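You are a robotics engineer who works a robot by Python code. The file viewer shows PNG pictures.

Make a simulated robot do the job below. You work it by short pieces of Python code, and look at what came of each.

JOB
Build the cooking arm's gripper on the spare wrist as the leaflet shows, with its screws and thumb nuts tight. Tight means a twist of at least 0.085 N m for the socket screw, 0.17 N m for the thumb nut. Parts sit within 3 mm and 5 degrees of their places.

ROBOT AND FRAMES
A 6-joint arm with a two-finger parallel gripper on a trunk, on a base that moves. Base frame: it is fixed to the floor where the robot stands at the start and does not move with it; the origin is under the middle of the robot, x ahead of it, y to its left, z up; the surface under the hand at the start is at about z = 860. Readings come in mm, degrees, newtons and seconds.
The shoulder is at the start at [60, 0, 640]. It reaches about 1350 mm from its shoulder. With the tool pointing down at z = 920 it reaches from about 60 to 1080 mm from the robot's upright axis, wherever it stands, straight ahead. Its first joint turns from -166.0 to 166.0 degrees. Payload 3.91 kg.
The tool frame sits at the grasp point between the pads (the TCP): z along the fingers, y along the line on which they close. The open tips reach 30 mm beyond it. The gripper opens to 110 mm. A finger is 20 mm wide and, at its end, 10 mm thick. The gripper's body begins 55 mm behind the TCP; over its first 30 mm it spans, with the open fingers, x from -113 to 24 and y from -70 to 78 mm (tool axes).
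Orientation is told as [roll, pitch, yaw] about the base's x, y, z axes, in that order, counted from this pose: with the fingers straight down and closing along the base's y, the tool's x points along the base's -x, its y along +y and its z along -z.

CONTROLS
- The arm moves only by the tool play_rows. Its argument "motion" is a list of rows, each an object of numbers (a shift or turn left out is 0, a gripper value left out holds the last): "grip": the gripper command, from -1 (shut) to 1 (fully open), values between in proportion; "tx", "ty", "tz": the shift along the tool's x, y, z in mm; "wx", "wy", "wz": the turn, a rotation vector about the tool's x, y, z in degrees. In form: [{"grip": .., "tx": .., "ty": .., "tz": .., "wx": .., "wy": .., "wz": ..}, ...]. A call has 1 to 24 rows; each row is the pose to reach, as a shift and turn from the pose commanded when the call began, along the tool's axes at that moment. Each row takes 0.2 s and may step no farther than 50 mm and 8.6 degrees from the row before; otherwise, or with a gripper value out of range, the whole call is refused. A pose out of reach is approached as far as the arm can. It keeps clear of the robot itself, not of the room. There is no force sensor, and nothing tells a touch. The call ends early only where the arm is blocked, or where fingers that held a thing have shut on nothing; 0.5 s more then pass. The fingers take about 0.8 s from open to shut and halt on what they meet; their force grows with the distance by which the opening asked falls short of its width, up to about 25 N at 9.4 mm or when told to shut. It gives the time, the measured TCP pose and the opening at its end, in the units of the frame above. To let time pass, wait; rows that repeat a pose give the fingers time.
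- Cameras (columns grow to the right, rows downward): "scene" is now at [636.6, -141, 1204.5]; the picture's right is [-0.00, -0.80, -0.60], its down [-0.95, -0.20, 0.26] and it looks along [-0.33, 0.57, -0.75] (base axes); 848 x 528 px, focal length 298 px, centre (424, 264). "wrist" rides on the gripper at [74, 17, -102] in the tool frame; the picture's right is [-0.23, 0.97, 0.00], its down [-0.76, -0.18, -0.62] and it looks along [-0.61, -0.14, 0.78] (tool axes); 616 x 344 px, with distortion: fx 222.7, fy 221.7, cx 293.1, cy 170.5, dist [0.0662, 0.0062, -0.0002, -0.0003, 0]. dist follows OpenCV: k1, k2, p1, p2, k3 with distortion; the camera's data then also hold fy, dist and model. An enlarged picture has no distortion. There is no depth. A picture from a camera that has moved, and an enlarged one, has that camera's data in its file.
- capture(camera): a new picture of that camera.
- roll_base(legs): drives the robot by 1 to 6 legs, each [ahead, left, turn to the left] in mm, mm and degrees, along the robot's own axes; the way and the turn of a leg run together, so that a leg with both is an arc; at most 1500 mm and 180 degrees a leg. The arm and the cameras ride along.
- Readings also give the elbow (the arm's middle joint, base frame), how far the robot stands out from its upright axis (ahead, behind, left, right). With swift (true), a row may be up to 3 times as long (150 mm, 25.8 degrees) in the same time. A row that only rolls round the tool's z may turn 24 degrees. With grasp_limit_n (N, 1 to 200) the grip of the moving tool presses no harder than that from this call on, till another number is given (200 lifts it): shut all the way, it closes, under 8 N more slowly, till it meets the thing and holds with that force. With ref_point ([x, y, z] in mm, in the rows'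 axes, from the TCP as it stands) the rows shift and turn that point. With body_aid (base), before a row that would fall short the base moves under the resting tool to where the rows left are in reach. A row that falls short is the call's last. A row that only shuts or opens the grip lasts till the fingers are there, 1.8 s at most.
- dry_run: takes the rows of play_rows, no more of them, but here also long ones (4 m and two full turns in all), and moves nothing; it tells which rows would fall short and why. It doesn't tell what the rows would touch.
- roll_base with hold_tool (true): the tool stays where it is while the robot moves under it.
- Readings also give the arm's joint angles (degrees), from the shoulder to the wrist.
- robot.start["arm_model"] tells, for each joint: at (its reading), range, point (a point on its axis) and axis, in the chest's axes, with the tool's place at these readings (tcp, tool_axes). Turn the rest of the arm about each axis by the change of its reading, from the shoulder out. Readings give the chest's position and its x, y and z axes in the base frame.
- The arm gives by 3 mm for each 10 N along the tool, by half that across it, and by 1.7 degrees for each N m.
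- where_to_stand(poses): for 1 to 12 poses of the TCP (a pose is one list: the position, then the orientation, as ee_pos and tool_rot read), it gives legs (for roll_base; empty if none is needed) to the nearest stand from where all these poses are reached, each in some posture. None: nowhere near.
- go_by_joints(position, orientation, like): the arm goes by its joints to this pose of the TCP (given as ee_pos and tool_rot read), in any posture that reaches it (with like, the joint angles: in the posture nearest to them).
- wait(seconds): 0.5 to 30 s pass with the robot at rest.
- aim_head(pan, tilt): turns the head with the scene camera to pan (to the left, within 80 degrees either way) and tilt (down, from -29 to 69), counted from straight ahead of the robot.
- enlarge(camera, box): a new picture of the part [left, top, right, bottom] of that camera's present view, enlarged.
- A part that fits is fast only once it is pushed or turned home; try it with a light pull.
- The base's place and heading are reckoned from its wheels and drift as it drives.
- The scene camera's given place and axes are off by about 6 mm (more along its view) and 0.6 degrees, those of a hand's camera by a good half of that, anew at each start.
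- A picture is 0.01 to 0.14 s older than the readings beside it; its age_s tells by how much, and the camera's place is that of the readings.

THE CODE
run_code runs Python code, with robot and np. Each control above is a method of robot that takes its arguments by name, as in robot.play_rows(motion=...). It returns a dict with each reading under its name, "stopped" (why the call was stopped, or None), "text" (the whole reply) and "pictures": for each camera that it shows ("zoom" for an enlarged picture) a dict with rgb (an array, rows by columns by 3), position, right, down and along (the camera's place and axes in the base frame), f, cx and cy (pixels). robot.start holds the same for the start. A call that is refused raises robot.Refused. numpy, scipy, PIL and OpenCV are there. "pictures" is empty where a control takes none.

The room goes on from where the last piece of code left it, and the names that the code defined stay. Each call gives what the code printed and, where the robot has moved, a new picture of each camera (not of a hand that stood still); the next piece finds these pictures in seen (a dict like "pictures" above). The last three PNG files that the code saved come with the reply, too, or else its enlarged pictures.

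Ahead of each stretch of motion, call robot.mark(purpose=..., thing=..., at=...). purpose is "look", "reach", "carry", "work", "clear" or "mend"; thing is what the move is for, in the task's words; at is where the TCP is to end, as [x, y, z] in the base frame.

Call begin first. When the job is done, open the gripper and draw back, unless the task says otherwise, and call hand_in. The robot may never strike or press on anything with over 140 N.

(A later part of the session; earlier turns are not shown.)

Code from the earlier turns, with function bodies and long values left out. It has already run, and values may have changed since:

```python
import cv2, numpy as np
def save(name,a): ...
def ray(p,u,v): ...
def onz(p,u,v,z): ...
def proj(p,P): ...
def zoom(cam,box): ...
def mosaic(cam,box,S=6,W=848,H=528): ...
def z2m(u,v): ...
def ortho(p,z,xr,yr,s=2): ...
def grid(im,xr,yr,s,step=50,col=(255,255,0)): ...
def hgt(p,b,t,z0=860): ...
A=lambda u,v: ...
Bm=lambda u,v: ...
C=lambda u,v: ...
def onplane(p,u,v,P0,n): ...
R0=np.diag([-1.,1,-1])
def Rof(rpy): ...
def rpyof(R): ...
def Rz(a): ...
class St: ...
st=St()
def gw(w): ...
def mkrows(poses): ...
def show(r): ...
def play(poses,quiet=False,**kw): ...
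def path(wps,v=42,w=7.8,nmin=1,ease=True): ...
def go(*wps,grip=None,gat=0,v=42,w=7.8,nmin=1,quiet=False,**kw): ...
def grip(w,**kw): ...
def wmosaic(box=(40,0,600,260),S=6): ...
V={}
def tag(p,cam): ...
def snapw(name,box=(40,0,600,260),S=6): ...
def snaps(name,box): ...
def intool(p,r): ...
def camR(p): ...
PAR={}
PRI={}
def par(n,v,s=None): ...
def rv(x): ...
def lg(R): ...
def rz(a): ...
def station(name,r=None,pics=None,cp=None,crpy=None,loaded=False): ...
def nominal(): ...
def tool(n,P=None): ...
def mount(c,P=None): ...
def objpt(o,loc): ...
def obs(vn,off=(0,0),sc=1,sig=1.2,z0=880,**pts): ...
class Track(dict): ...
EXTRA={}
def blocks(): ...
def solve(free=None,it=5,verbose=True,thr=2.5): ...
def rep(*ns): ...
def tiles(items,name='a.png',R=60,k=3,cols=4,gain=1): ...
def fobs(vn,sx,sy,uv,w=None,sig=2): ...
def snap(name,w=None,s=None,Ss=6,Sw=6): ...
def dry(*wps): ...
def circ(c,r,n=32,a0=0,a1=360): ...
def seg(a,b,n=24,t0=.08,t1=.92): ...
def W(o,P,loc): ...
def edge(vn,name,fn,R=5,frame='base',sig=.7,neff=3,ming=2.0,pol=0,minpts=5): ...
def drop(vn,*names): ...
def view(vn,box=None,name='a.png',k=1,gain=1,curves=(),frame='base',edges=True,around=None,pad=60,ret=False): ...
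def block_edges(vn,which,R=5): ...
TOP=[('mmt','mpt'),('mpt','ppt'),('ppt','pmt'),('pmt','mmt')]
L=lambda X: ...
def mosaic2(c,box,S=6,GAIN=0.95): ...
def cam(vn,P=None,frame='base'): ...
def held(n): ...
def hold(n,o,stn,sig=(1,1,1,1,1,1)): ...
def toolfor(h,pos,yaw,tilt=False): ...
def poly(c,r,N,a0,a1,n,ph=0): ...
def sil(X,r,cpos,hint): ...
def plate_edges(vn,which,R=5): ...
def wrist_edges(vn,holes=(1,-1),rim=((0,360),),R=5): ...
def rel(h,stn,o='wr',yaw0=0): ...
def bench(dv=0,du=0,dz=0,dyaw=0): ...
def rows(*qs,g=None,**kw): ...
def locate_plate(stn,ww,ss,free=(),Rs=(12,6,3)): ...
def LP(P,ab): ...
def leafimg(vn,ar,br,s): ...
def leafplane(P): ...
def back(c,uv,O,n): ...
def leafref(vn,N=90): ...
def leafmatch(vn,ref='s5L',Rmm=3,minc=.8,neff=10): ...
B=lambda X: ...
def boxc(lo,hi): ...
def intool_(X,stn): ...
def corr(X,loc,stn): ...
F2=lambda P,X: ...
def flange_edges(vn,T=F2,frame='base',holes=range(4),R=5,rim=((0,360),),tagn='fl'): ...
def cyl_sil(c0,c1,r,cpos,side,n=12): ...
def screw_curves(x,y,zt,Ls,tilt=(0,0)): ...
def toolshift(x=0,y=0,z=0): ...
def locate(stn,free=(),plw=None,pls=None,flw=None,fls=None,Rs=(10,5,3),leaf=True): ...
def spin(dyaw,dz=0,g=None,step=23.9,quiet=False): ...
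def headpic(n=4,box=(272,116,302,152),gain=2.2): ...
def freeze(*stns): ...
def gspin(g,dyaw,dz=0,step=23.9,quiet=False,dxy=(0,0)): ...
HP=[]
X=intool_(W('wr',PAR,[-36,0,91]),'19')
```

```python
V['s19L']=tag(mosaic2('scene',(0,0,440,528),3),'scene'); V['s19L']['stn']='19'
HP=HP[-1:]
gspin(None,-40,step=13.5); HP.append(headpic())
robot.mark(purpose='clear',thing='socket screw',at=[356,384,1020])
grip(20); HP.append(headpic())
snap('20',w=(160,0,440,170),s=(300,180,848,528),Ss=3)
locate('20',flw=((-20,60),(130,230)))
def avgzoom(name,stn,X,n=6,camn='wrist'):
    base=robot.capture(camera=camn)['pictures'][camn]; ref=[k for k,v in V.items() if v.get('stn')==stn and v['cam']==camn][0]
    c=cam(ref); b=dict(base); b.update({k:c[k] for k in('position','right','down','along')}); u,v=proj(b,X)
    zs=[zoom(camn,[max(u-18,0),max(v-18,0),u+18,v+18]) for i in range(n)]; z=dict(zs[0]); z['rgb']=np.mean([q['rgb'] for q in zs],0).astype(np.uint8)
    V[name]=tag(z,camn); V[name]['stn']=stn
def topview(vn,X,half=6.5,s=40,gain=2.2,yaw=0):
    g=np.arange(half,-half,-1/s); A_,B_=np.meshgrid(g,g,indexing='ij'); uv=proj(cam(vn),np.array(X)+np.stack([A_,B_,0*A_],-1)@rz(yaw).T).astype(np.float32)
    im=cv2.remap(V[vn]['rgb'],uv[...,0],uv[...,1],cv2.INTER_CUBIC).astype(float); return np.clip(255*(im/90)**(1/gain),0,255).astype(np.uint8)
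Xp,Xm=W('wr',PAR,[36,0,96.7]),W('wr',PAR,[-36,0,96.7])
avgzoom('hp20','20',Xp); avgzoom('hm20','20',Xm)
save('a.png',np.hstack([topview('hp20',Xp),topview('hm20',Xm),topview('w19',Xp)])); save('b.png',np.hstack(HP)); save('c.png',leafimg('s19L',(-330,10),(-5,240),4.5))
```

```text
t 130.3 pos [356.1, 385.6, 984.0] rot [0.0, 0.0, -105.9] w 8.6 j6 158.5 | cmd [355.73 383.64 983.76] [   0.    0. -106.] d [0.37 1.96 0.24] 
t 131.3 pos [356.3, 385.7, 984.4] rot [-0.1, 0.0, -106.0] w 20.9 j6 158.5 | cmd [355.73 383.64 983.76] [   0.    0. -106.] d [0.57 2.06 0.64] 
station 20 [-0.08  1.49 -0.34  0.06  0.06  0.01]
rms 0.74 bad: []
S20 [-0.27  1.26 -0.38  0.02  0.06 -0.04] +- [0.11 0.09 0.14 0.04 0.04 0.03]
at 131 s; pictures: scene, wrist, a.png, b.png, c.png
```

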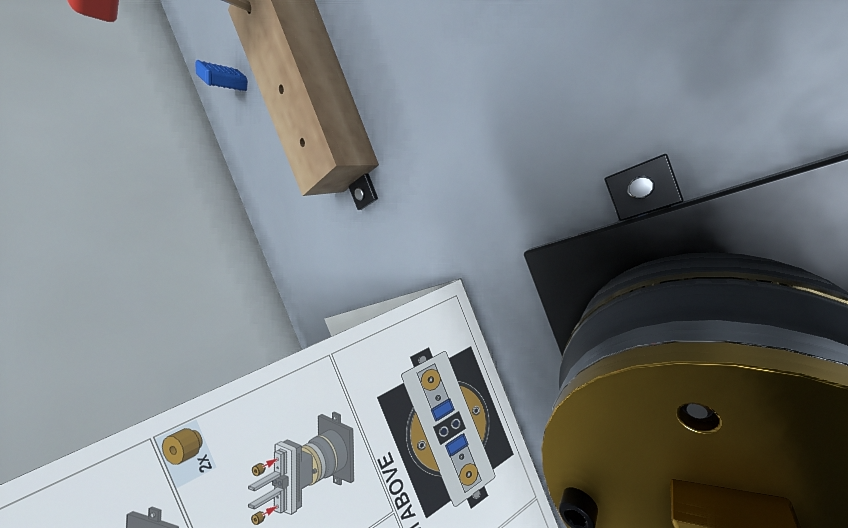

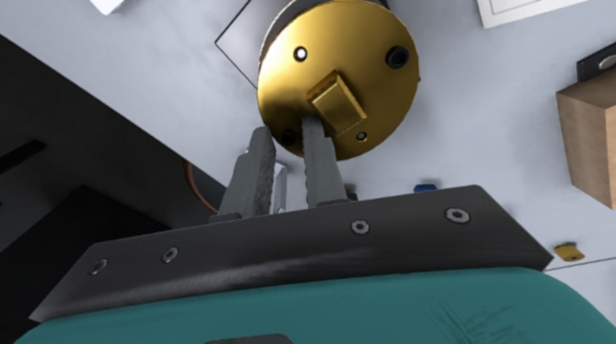

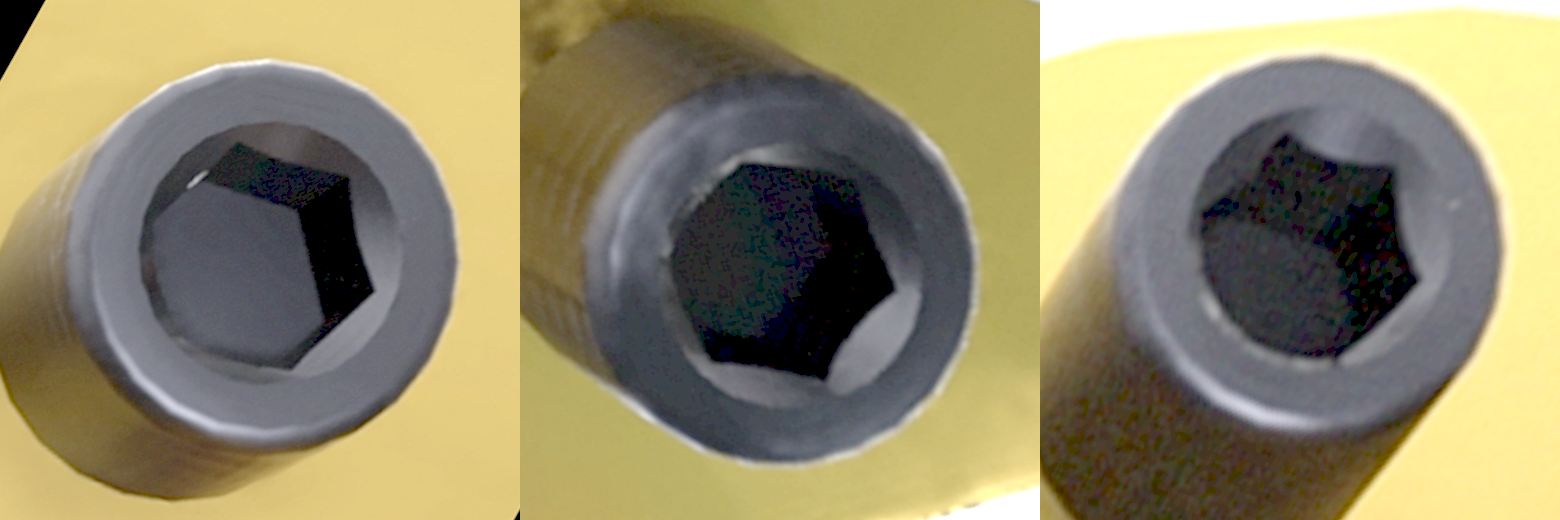

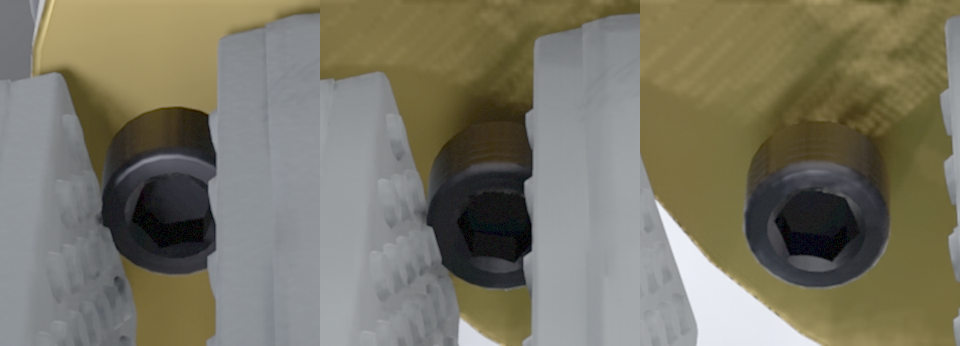

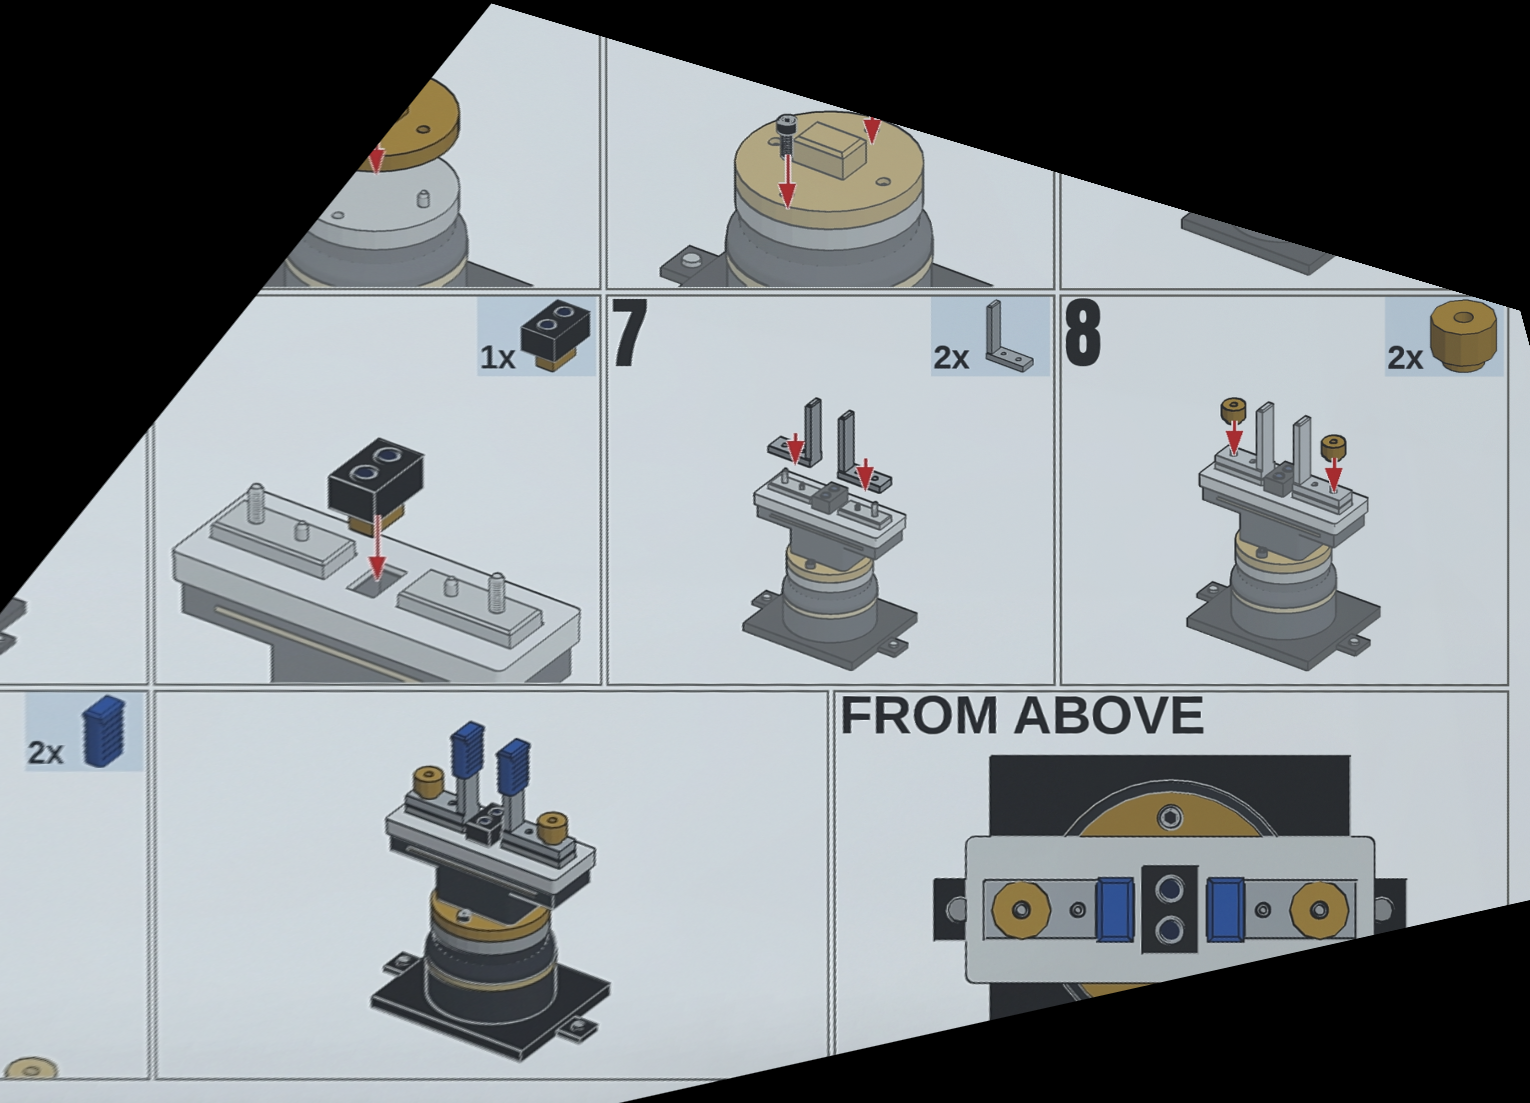

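```python
freeze('19','20')
par('key',[0,0,0,0,-1.7,0],[2,2,.01,3,3,5]); par('keyh',[8,76,8,4],[2,3,2,1])
def KT(n):
    return lambda P,X: W('blk',P,np.array([0,-55,40])+P[n][:3]+np.array(X,float)@rv(P[n][3:]).T)
def key_shaft(vn,T,z0,z1,R=6,frame='base',tagn='ks',sides=(1,-1),n=24):
    cp=cam(vn,frame=frame)['position']; vs=circ([0,0,0],1,6); a=T(PAR,[0,0,z0]); b=T(PAR,[0,0,z1]); nn=np.cross(b-a,a-cp)
    for s in sides:
        v=vs[np.argmax(s*(T(PAR,vs)-T(PAR,[0,0,0]))@nn)]
        edge(vn,tagn+str(s),lambda P,v=v:T(P,seg(v*P['kr'][0]+[0,0,z0],v*P['kr'][0]+[0,0,z1],n,0,1)),R,frame,ming=1)
def key_handle(vn,T,R=6,frame='base',xr=(-32,32),sides=(1,-1)):
    cp=cam(vn,frame=frame)['position']; cs=np.array([[1,1],[1,-1],[-1,1],[-1,-1]]); h=PAR['keyh']
    a=T(PAR,[-30,0,h[1]]); b=T(PAR,[30,0,h[1]]); nn=np.cross(b-a,a-cp)
    for s in sides:
        c=cs[np.argmax([s*(T(PAR,[0,c[0],c[1]])-T(PAR,[0,0,0]))@nn for c in cs])]
        def fn(P,c=c,s=s):
            w,zc,hh,r_=P['keyh']; return sil(T(P,seg([xr[0],c[0]*(w-r_),zc+c[1]*(hh-r_)],[xr[1],c[0]*(w-r_),zc+c[1]*(hh-r_)],24,0,1)),r_,cp,s*nn)
        edge(vn,'kh%d'%s,fn,R,frame)
par('kr',2.8,.3); PAR['key'][:]=[-.4,-.2,0,.6,-1.7,0]
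for R in(10,6,3):
    for vn,z1 in(('w4b',55),('s0',50),('w2',55),('s4',55),('w0',45),('s1',25)): key_shaft(vn,KT('key'),6,z1,R)
    for vn in('w4b','s0'): key_handle(vn,KT('key'),R)
    key_handle('w2',KT('key'),R,xr=(-32,18))
    solve(['key','keyh','kr'])
rep('key','keyh','kr'); print(KT('key')(PAR,[0,0,PAR['keyh'][1]]))
view('w4b',(600,600,1450,1200),k=1.3,curves=[KT('key')(PAR,e) for e in boxc([-40,-PAR['keyh'][0],PAR['keyh'][1]-PAR['keyh'][2]],[40,PAR['keyh'][0],PAR['keyh'][1]+PAR['keyh'][2]])])
```

```text
rms 3.36 bad: [(('e', 's4', 'ks-1'), np.float64(8.4)), (('e', 'w0', 'ks-1'), np.float64(9.7))]
rms 2.05 bad: [(('e', 's4', 'ks-1'), np.float64(8.0))]
rms 1.13 bad: []
key [-0.9   1.44 -0.    2.14 -1.55 -0.03] +- [0.04 0.09 0.01 0.08 0.07 0.13]
keyh [ 8.32 75.95  9.89  4.05] +- [0.4  0.04 0.29 0.97]
kr [2.53] +- [0.02]
[609.36 130.12 975.92]
a.png w4b off (600, 600) k 1.3 (780, 1105, 3)
at 131 s; pictures: a.png
```

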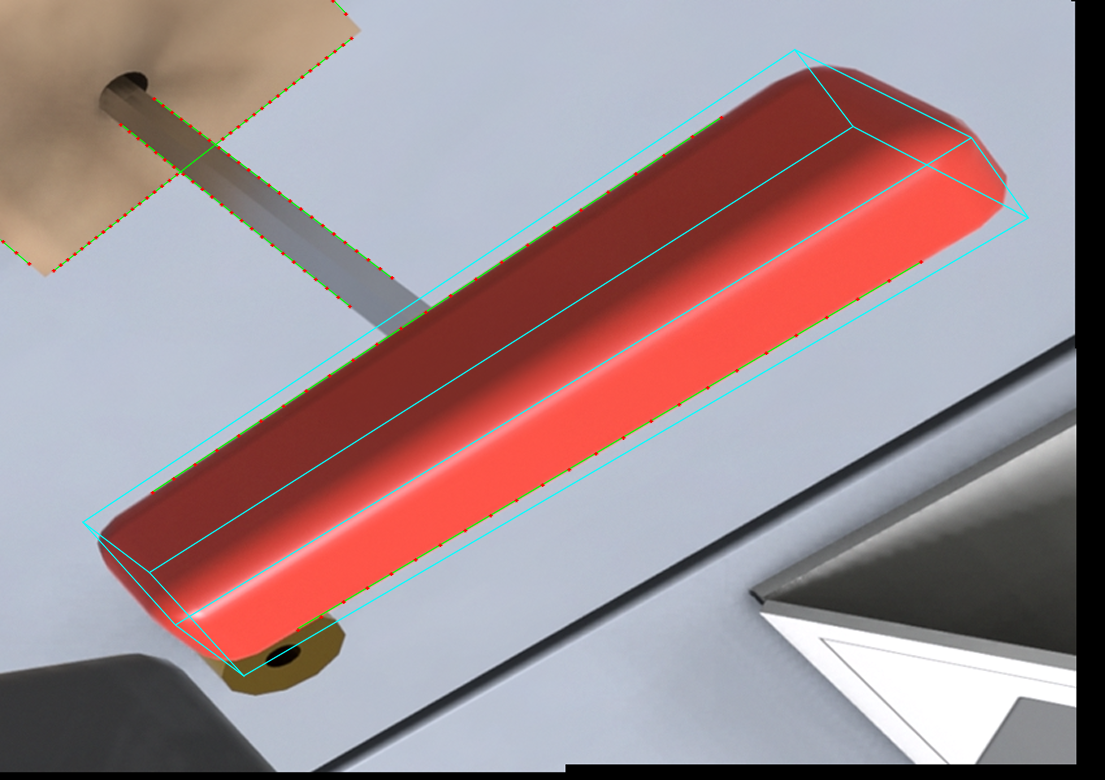

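```python
Rk=rz(PAR['blk'][2])@rv(PAR['key'][3:]); krpy=rpyof(Rk@R0); Kp=KT('key')(PAR,[0,0,PAR['keyh'][1]+14]); print(krpy,Kp)
off=np.array([.7,-.2,.4])
robot.mark(purpose='reach',thing='hex key',at=[float(x) for x in Kp])
x,y=st.p[:2]
r=go([x,y,1020,-104],[480,260,1055,-50],np.r_[Kp+Rk[:,2]*52+[-6,6,0],krpy-[0,0,3]],np.r_[Kp+off+Rk[:,2]*25,krpy],np.r_[Kp+off,krpy],grip=34,gat=.3,w=8.3)
snap('21',w=(190,10,380,215),s=(480,200,848,528),Ss=3)
for R in(12,6,3): block_edges('s21',TOP[:3],R); block_edges('w21',[TOP[0]],R); solve(['S21'],verbose=R==3)
rep('S21'); print(intool_(Kp,'21'))
view('w21',curves=[KT('key')(PAR,e) for e in boxc([-40,-8,66],[40,8,86])],k=.8); view('s21',name='b.png',curves=[KT('key')(PAR,[[0,0,0],[0,0,30]])])
```

```text
[ 2.14 -1.55 10.59] [609.08 129.54 989.9 ]
t 135.9 pos [608.2, 129.8, 990.9] rot [2.2, -1.4, 10.6] w 34.4 j6 1.5 | cmd [609.78 129.34 990.3 ] [ 2.14 -1.55 10.59] d [-1.58  0.46  0.6 ] 
station 21 [-1.2   0.38  0.56  0.06  0.09  0.03]
rms 0.34 bad: []
S21 [-1.19  0.56  0.78  0.1   0.08  0.03] +- [0.11 0.14 0.09 0.06 0.06 0.04]
[-0.39 -0.49  1.17]
a.png w21 off (0, 0) k 0.8 (984, 912, 3)
b.png s21 off (0, 0) k 1 (984, 1104, 3)
at 136 s; pictures: scene, wrist, a.png, b.png
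```

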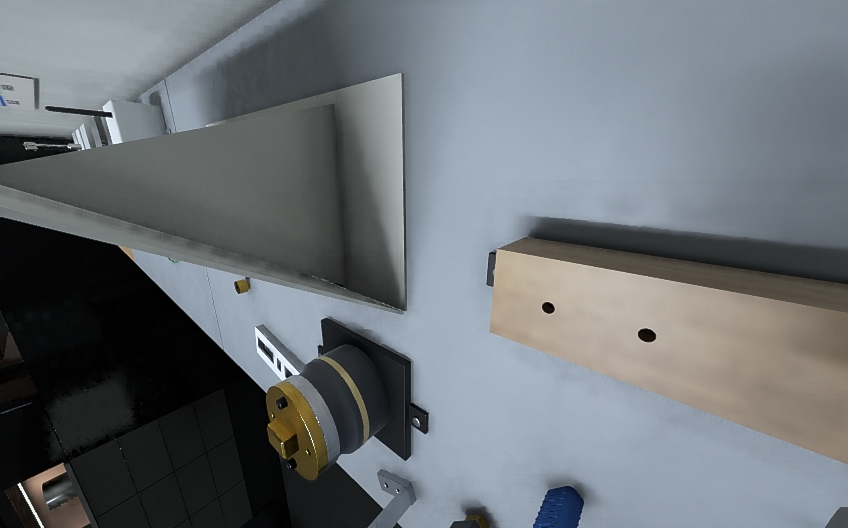

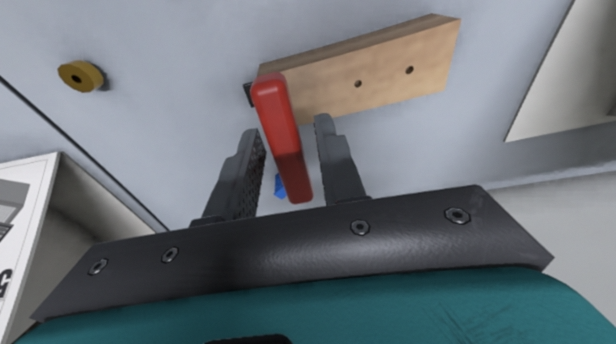

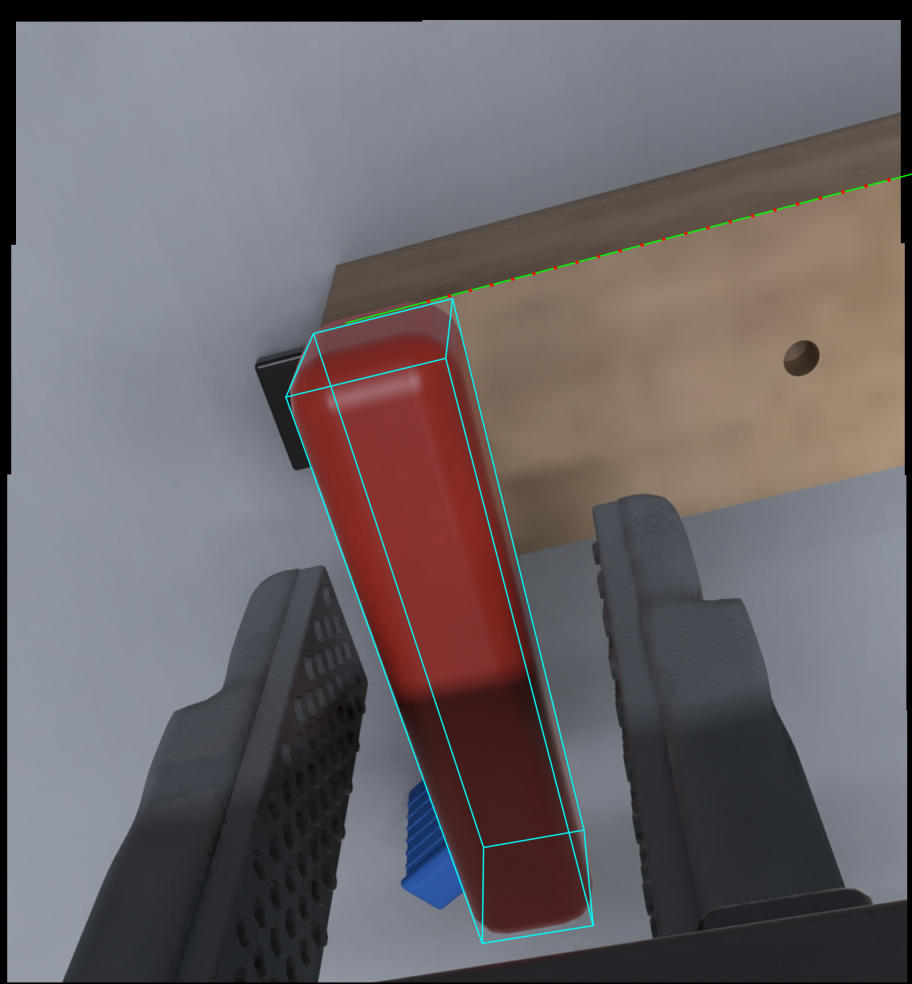

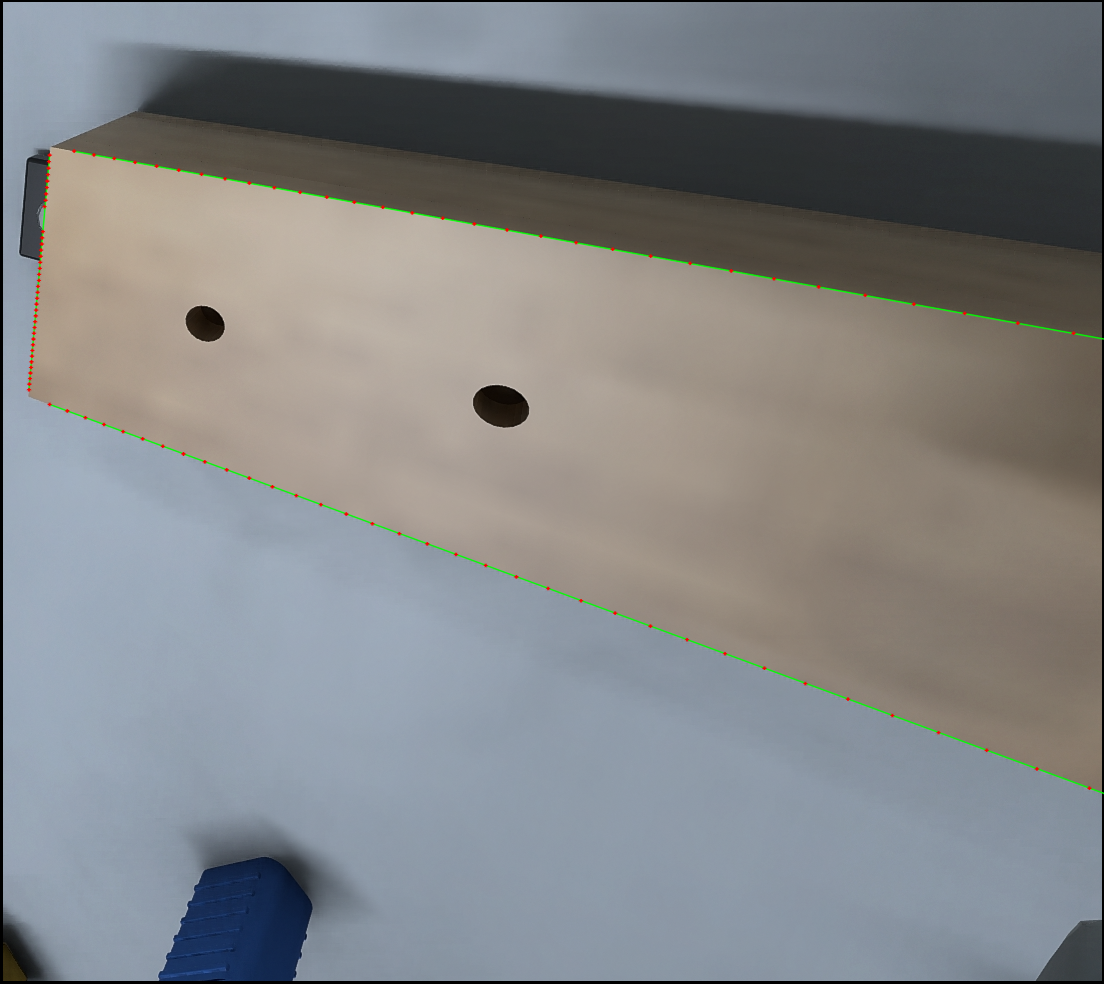

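```python
V['w21b']=tag(mosaic2('wrist',(40,45,130,105)),'wrist'); V['w21b']['stn']='21'
KEYHOME=np.r_[st.p,st.rpy]
grip(0); snap('22',w=(230,55,340,215))
robot.mark(purpose='carry',thing='hex key',at=[float(Xp[0]),float(Xp[1]),1075])
q=toolshift(0,0,-20); q2=toolshift(0,0,-50)
r=go(q,q2,[545,215,1100,0,0,12],[445,370,1110,0,0,12],[Xp[0]+.8,Xp[1]-.5,1096,0,0,12])
snap('23',w=(180,10,440,215),s=(200,100,848,528),Ss=3); V['s23b']=tag(mosaic2('scene',(680,270,848,430)),'scene'); V['s23b']['stn']='23'
view('w23',k=.9); view('s23b',name='b.png',gain=1.4)
```

```text
t 136.4 pos [608.5, 130.4, 991.7] rot [2.2, -1.4, 10.5] w 17.2 j6 1.6 | cmd [609.78 129.34 990.3 ] [ 2.14 -1.55 10.59] d [-1.28  1.06  1.4 ] 
station 22 [-0.62  1.02  0.93 -0.06  0.19 -0.05]
t 139.7 pos [424.0, 396.1, 1095.2] rot [0.0, -0.2, 11.9] w 17.0 j6 35.7 | cmd [ 426.59  396.61 1096.  ] [ 0.  0. 12.] d [-2.59 -0.51 -0.8 ] 
station 23 [-2.41  0.69 -1.24  0.03 -0.11 -0.13]
a.png w23 off (0, 0) k 0.9 (1107, 1404, 3)
b.png s23b off (0, 0) k 1 (960, 1008, 3)
at 140 s; pictures: scene, wrist, a.png, b.png
```

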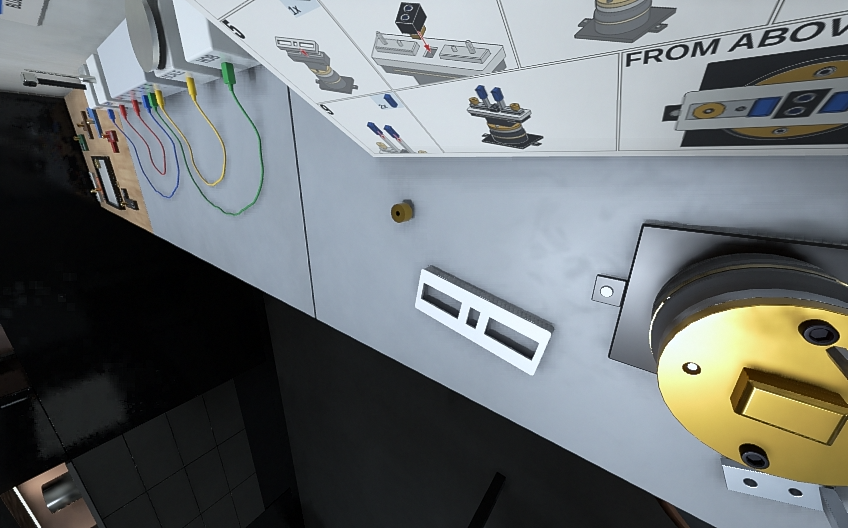

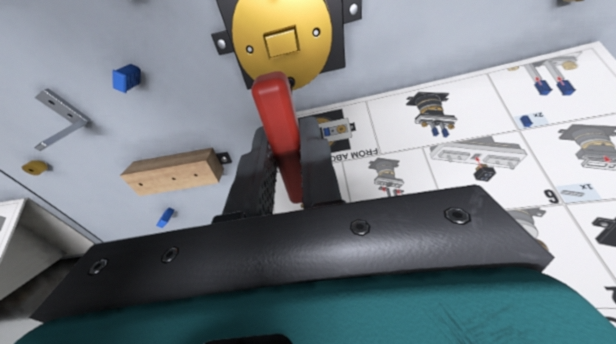

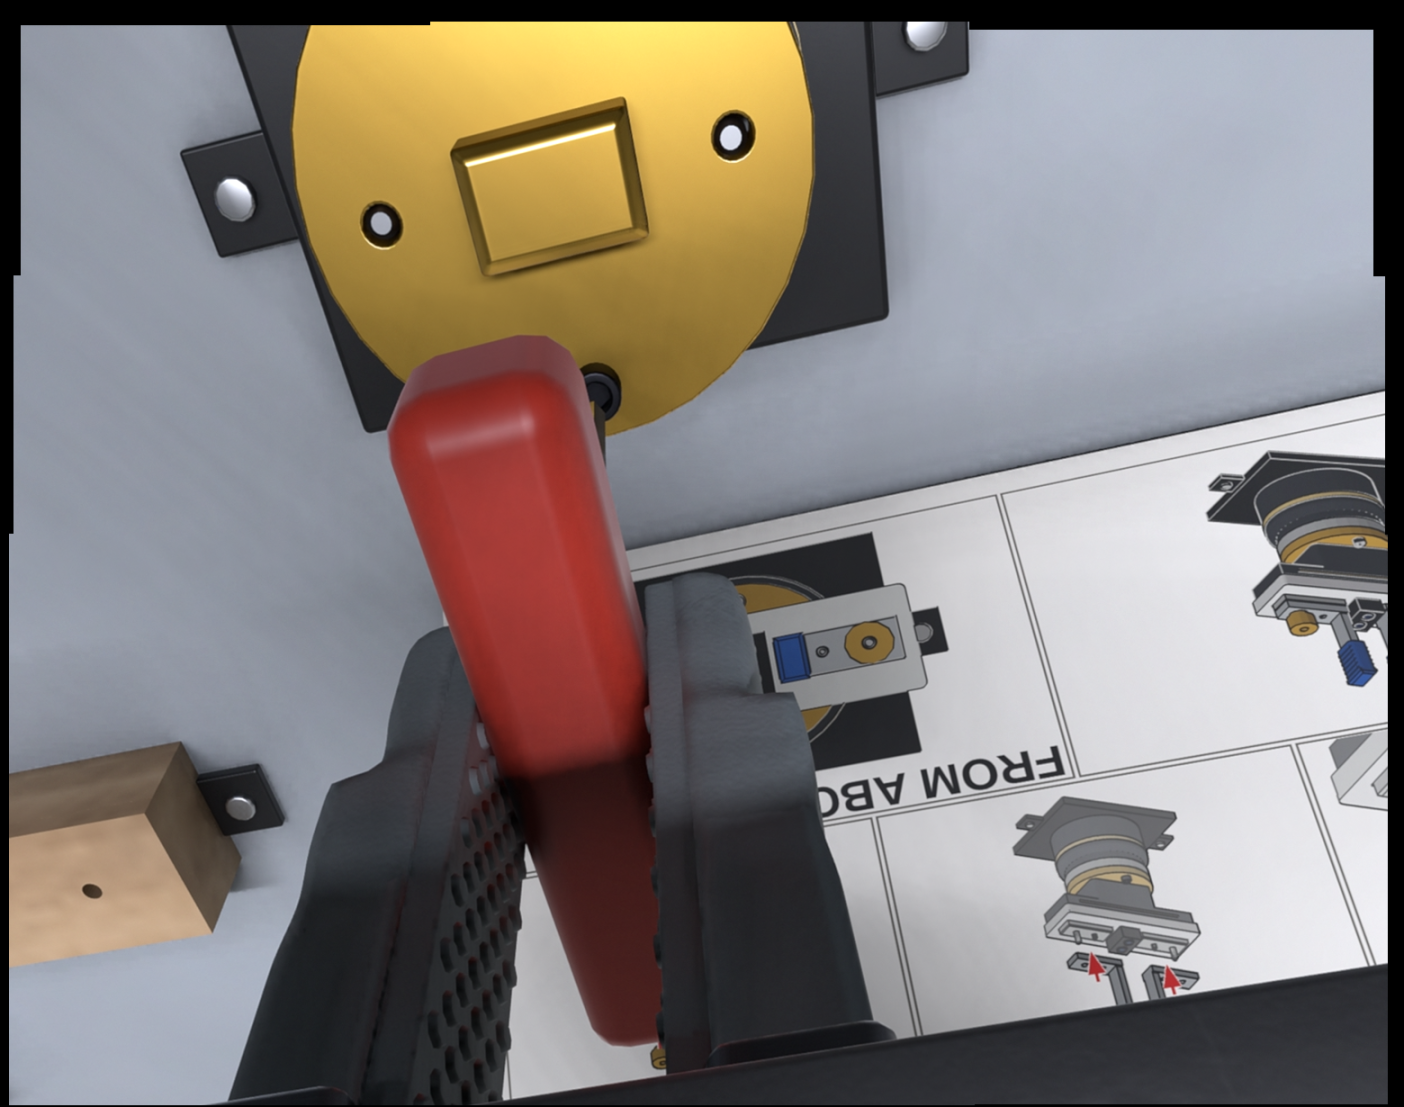

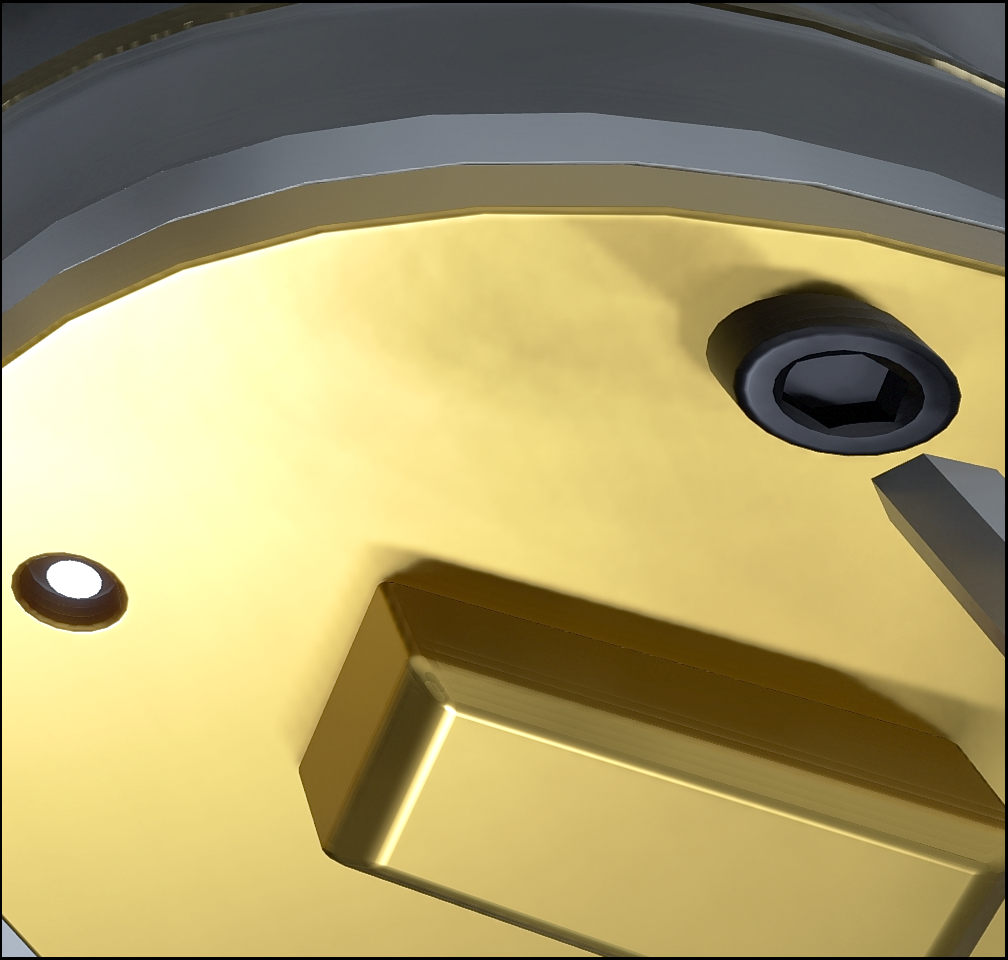

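```python
freeze('22')
V['w23b']=tag(mosaic2('wrist',(20,60,235,200)),'wrist'); V['w23b']['stn']='23'
V['s23c']=tag(mosaic2('scene',(380,190,565,385)),'scene'); V['s23c']['stn']='23'
drop('w9','fl'); drop('s9','fl')
obs('w23',(0,0),.9,Pm=(381.5,223),Pp=(730.5,137.5),bolt2=(234.5,199.5),bolt4=(238,808.5),Bmpb=(181,742),Bmpt=(145.5,813),Bppt=(213,932)); obs('s23b',sig=2,Pp=(74,579))
locate('23',free=['fl2'],flw=((-70,30),(160,235)),fls=((-85,95),),pls=[('u',1,.03,.35),('u',1,.65,.97)],plw=[('u',1,.65,.97),('v',1,.75,.97)])
solve(); rep('S23','fl2','wr','Cscene','Dscene','Cwrist')
par('tip',[0,0,125,0],[3,3,20,30]); par('kr',2.7,.3)
for i,uv in enumerate([(891,520),(872,479),(924,454),(997,470)]):
    EXTRA[('tip','s23b',i)]=lambda P,i=i,uv=uv:(proj(cam('s23b',P,'tool'),P['tip'][:3]+rz(P['tip'][3]+60*i)@[P['kr'][0],0,0])-uv)/1.5
PRI['tip'][0][3]=PAR['tip'][3]=45
solve(['tip','kr'],it=8); rep('tip','kr')
view('w23',(620,380,720,540),k=6,gain=2,frame='tool',curves=[circ(PAR['tip'][:3],PAR['kr'][0],7,PAR['tip'][3],PAR['tip'][3]+420)])
```

```text
rms 0.81 bad: []
S23 [-2.21  0.72 -1.2   0.02 -0.11 -0.16] +- [0.14 0.11 0.09 0.03 0.04 0.02]
rms 0.77 bad: []
S23 [-2.4   0.71 -1.2   0.03 -0.12 -0.14] +- [0.23 0.21 0.16 0.04 0.05 0.03]
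fl2 [390.12 390.53 100.64] +- [0.22 0.19 0.97]
wr [390.38 390.46  10.65] +- [0.17 0.17 0.05]
Cscene [ 7.63  5.81  2.45  0.28 -0.17  0.37  0.01] +- [0.14 0.13 0.35 0.03 0.03 0.04 0.04]
Dscene [-0.64  1.64 -0.   -0.01 -0.01 -0.  ] +- [0.08 0.07 0.01 0.02 0.02 0.01]
Cwrist [-4.31  2.23  2.54  0.1  -0.23  0.22 -0.03] +- [0.17 0.15 0.36 0.03 0.03 0.04 0.06]
rms 1.15 bad: [(('e', 's4', 'ks-1'), np.float64(2.5))]
tip [ -7.23   5.41 107.47  30.3 ] +- [0.95 0.93 2.38 0.84]
kr [2.54] +- [0.02]
a.png w23 off (620, 380) k 6 (960, 600, 3)
at 140 s; pictures: a.png
```

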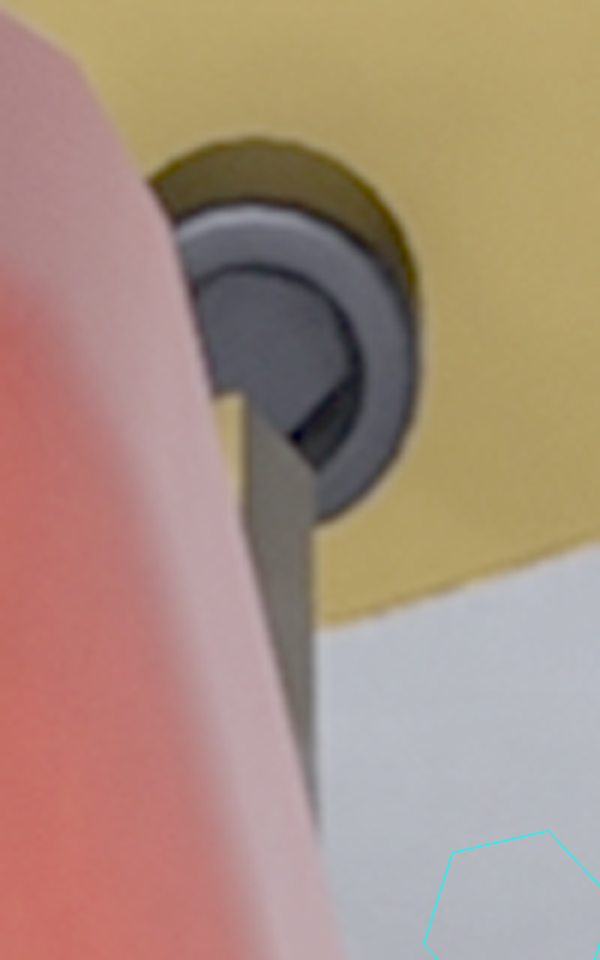

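```python
for vn in('w4b','s0','w2','s4','w0','s1'): drop(vn,'ks','kh')
for i,uv in enumerate([(241,391),(316,474)]):
    uv=(np.array(uv)+.5)/6-.5+[620,380]
    EXTRA[('tip','w23',i)]=lambda P,i=i,uv=uv:(proj(cam('w23',P,'tool'),P['tip'][:3]+rz(P['tip'][3]+60*i)@[P['kr'][0],0,0])-uv)/.7
solve(['tip','kr'],it=10); rep('tip','kr')
Xp,Xm=W('wr',PAR,[36,0,97]),W('wr',PAR,[-36,0,97])
print(intool_(Xp,'23'))
view('s23b',(680,260,1008,560),k=3,gain=1.6,curves=[circ(Xp,3.25,37,0,370),circ(Xp-[0,0,.35],2.95,7,12,432)])
view('w23b',name='b.png',curves=[W('blk',PAR,circ([0,-53,40],3.3,21,0,378))]); view('s23c',name='c.png')
```

```text
rms 0.45 bad: []
tip [ -0.27  -1.46 124.76  30.15] +- [0.06 0.05 0.13 0.79]
kr [2.91] +- [0.04]
[ -1.2   -0.54 137.84]
a.png s23b off (680, 260) k 3 (900, 984, 3)
b.png w23b off (0, 0) k 1 (840, 1290, 3)
c.png s23c off (0, 0) k 1 (1170, 1110, 3)
at 140 s; pictures: a.png, b.png, c.png
```

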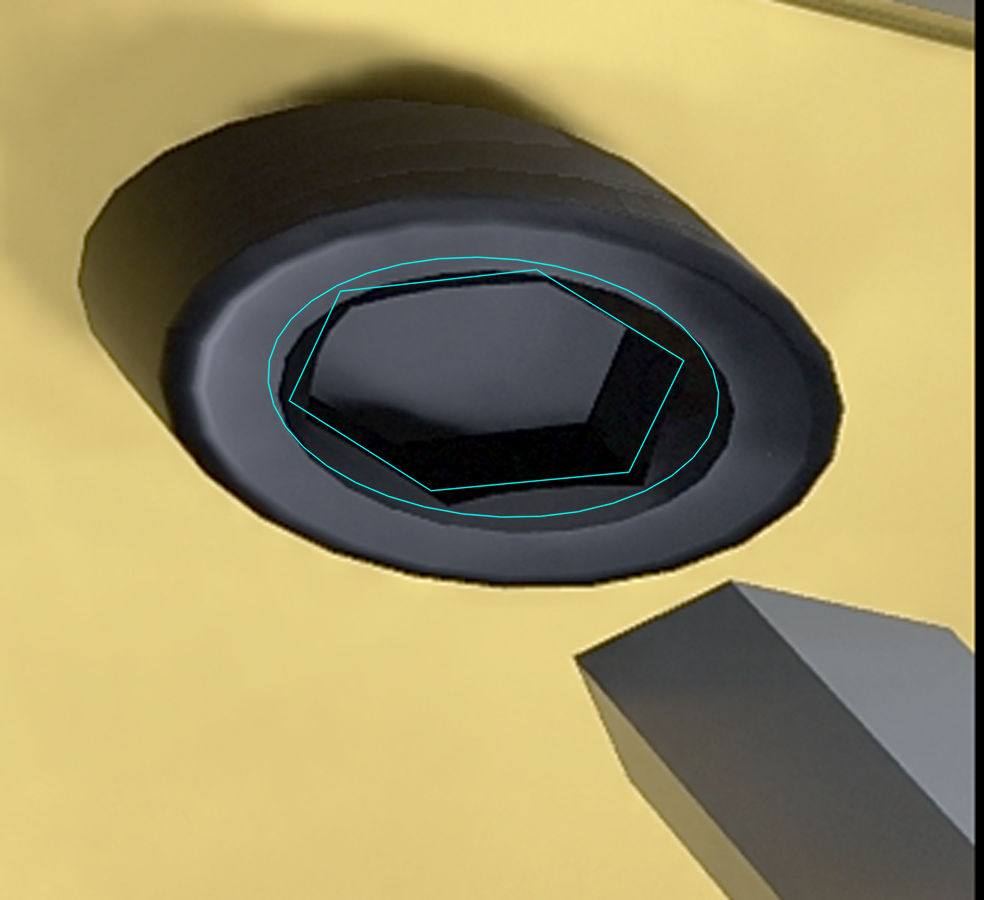

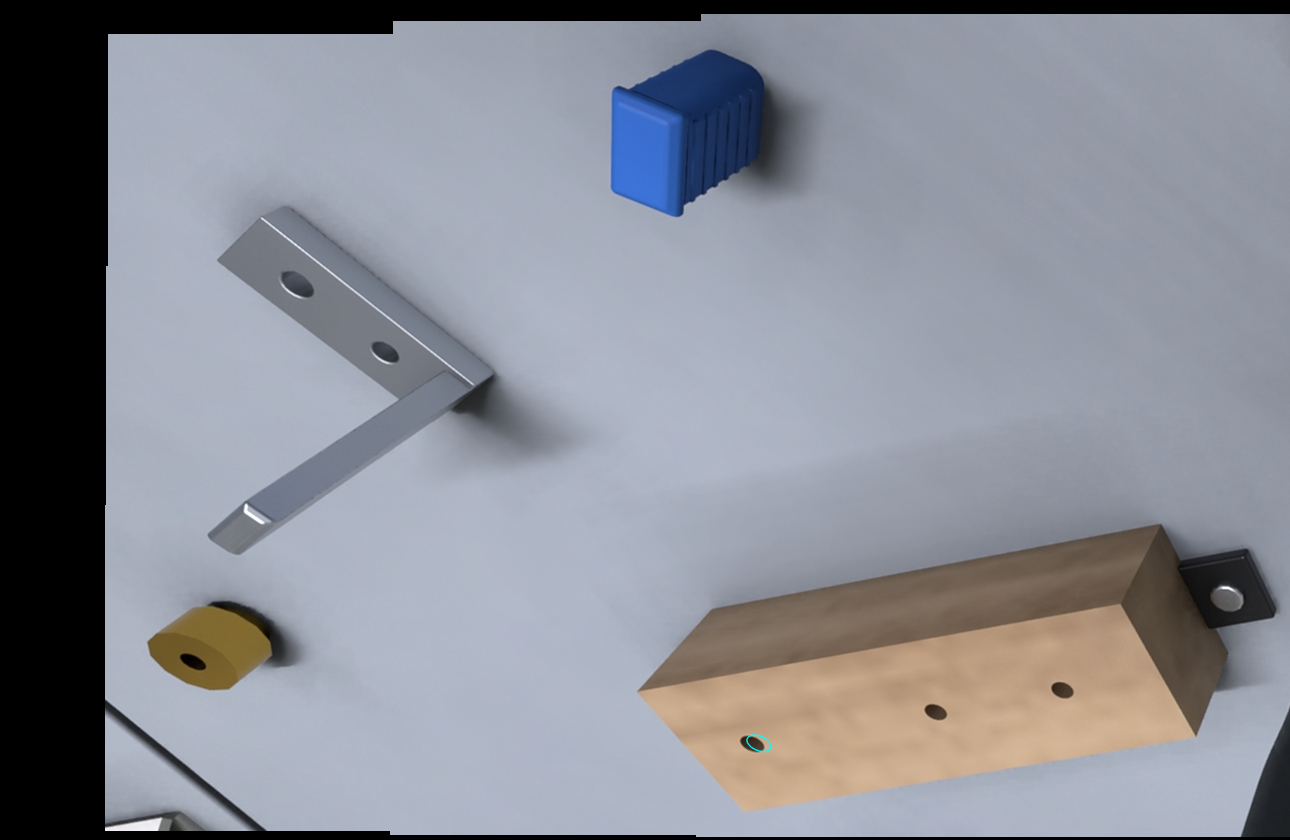

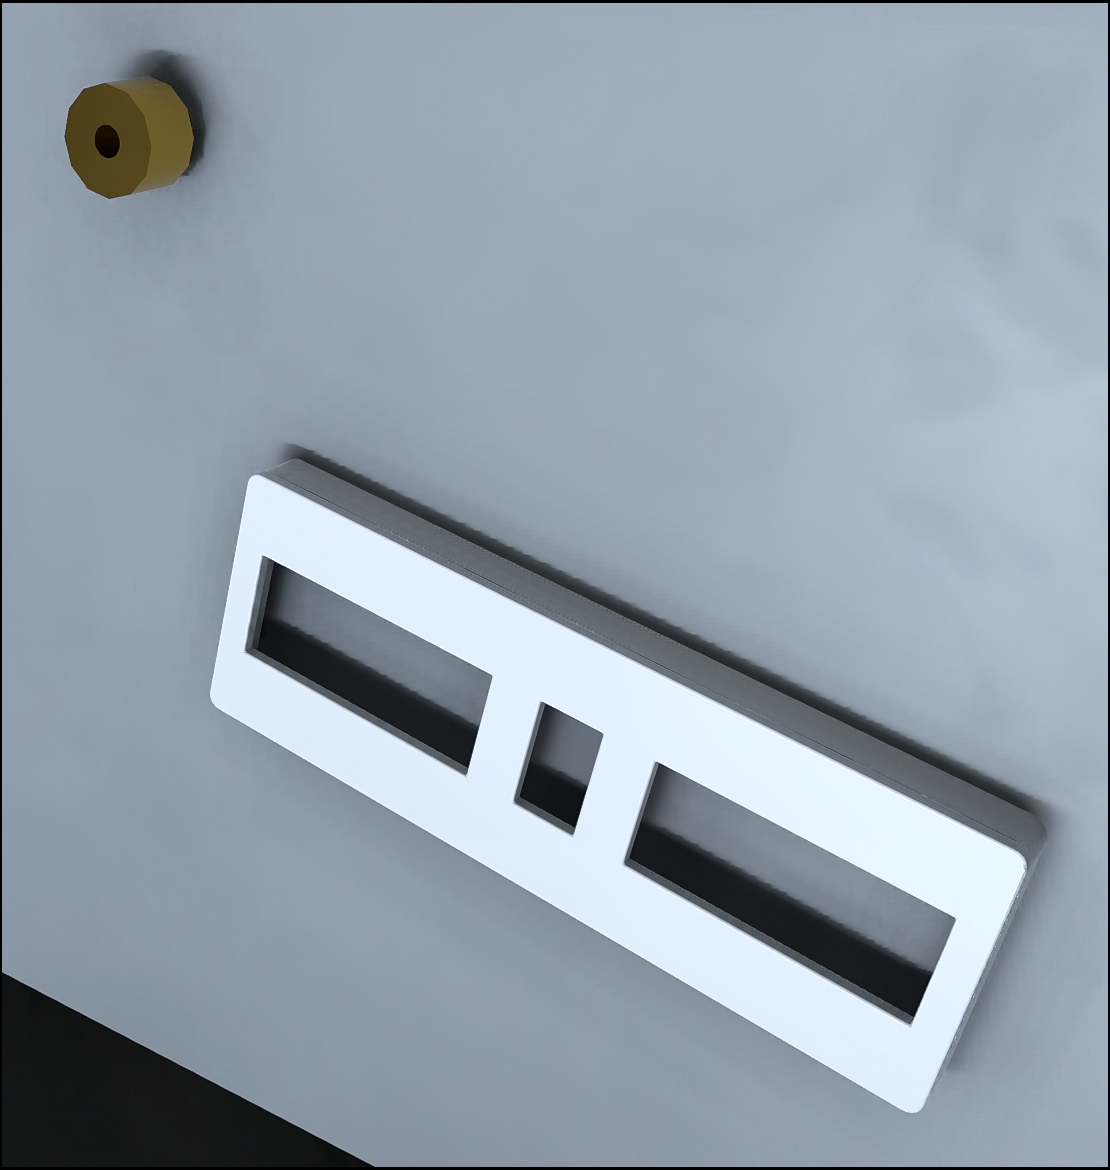

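```python
par('sockp',Xp+[0,0,.5],2); par('sockm',Xm+[0,0,.5],2); par('sockr',3.25,.1)
for R in(5,3):
    edge('s23b','sock',lambda P:circ(P['sockp'],P['sockr'][0],48),R,ming=1); edge('w23','sock',lambda P:circ(P['sockp'],P['sockr'][0],20,70,215),2,ming=1); solve(['sockp','sockr'])
rep('sockp','sockr'); print(Xp)
def aim(X,loc,yaw,stn):
    d=PAR['S'+stn]; R=rv(d[3:])@Rof([0,0,yaw]); return np.r_[np.array(X)-R@np.array(loc)-d[:3],0,0,yaw]
q=aim(PAR['sockp']+[0,0,2.5],PAR['tip'][:3],-17.5,'23'); print(q)
go(q)
snap('24',w=(220,10,440,150),s=(680,270,848,430)); V['s24L']=tag(mosaic2('scene',(300,0,848,300),3),'scene'); V['s24L']['stn']='24'
leafmatch('s24L'); locate('24'); print(intool_(PAR['sockp'],'24'))
def tipview(stn,sock,ang):
    tp=circ(PAR['tip'][:3],PAR['kr'][0],7,PAR['tip'][3],PAR['tip'][3]+420); cs=[tp,np.array([intool_(X,stn) for X in circ(PAR[sock],3.25,37,0,370)]),np.array([intool_(X,stn) for X in circ(PAR[sock]-[0,0,.35],2.95,7,ang,ang+420)])]
    view('s'+stn,around=PAR['tip'][:3],pad=140,k=3,gain=1.7,frame='tool',curves=cs); view('w'+stn,around=PAR['tip'][:3],pad=55,k=6,gain=1.7,frame='tool',curves=cs,name='b.png')
tipview('24','sockp',12)
```

```text
rms 0.27 bad: []
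rms 0.27 bad: []
sockp [425.71 397.06 957.58] +- [0.05 0.07 0.16]
sockr [3.25] +- [0.02]
[425.76 397.12 956.96]
[ 428.04  397.75 1086.04    0.      0.    -17.5 ]
t 141.3 pos [427.1, 398.3, 1086.1] rot [-0.1, 0.2, -17.2] w 17.0 j6 64.7 | cmd [ 428.04  397.75 1086.04] [  0.    0.  -17.5] d [-0.94  0.55  0.06] 
station 24 [-1.46  1.02 -0.02 -0.05  0.22  0.25]
rms 0.42 bad: []
S24 [-1.06  1.06  0.09 -0.05  0.17  0.24] +- [0.11 0.12 0.09 0.03 0.04 0.03]
[  0.35  -1.83 128.56]
a.png s24 off (790, 340) k 3 (846, 654, 3)
b.png w24 off (350, 400) k 6 (702, 714, 3)
at 141 s; pictures: scene, wrist, a.png, b.png
```

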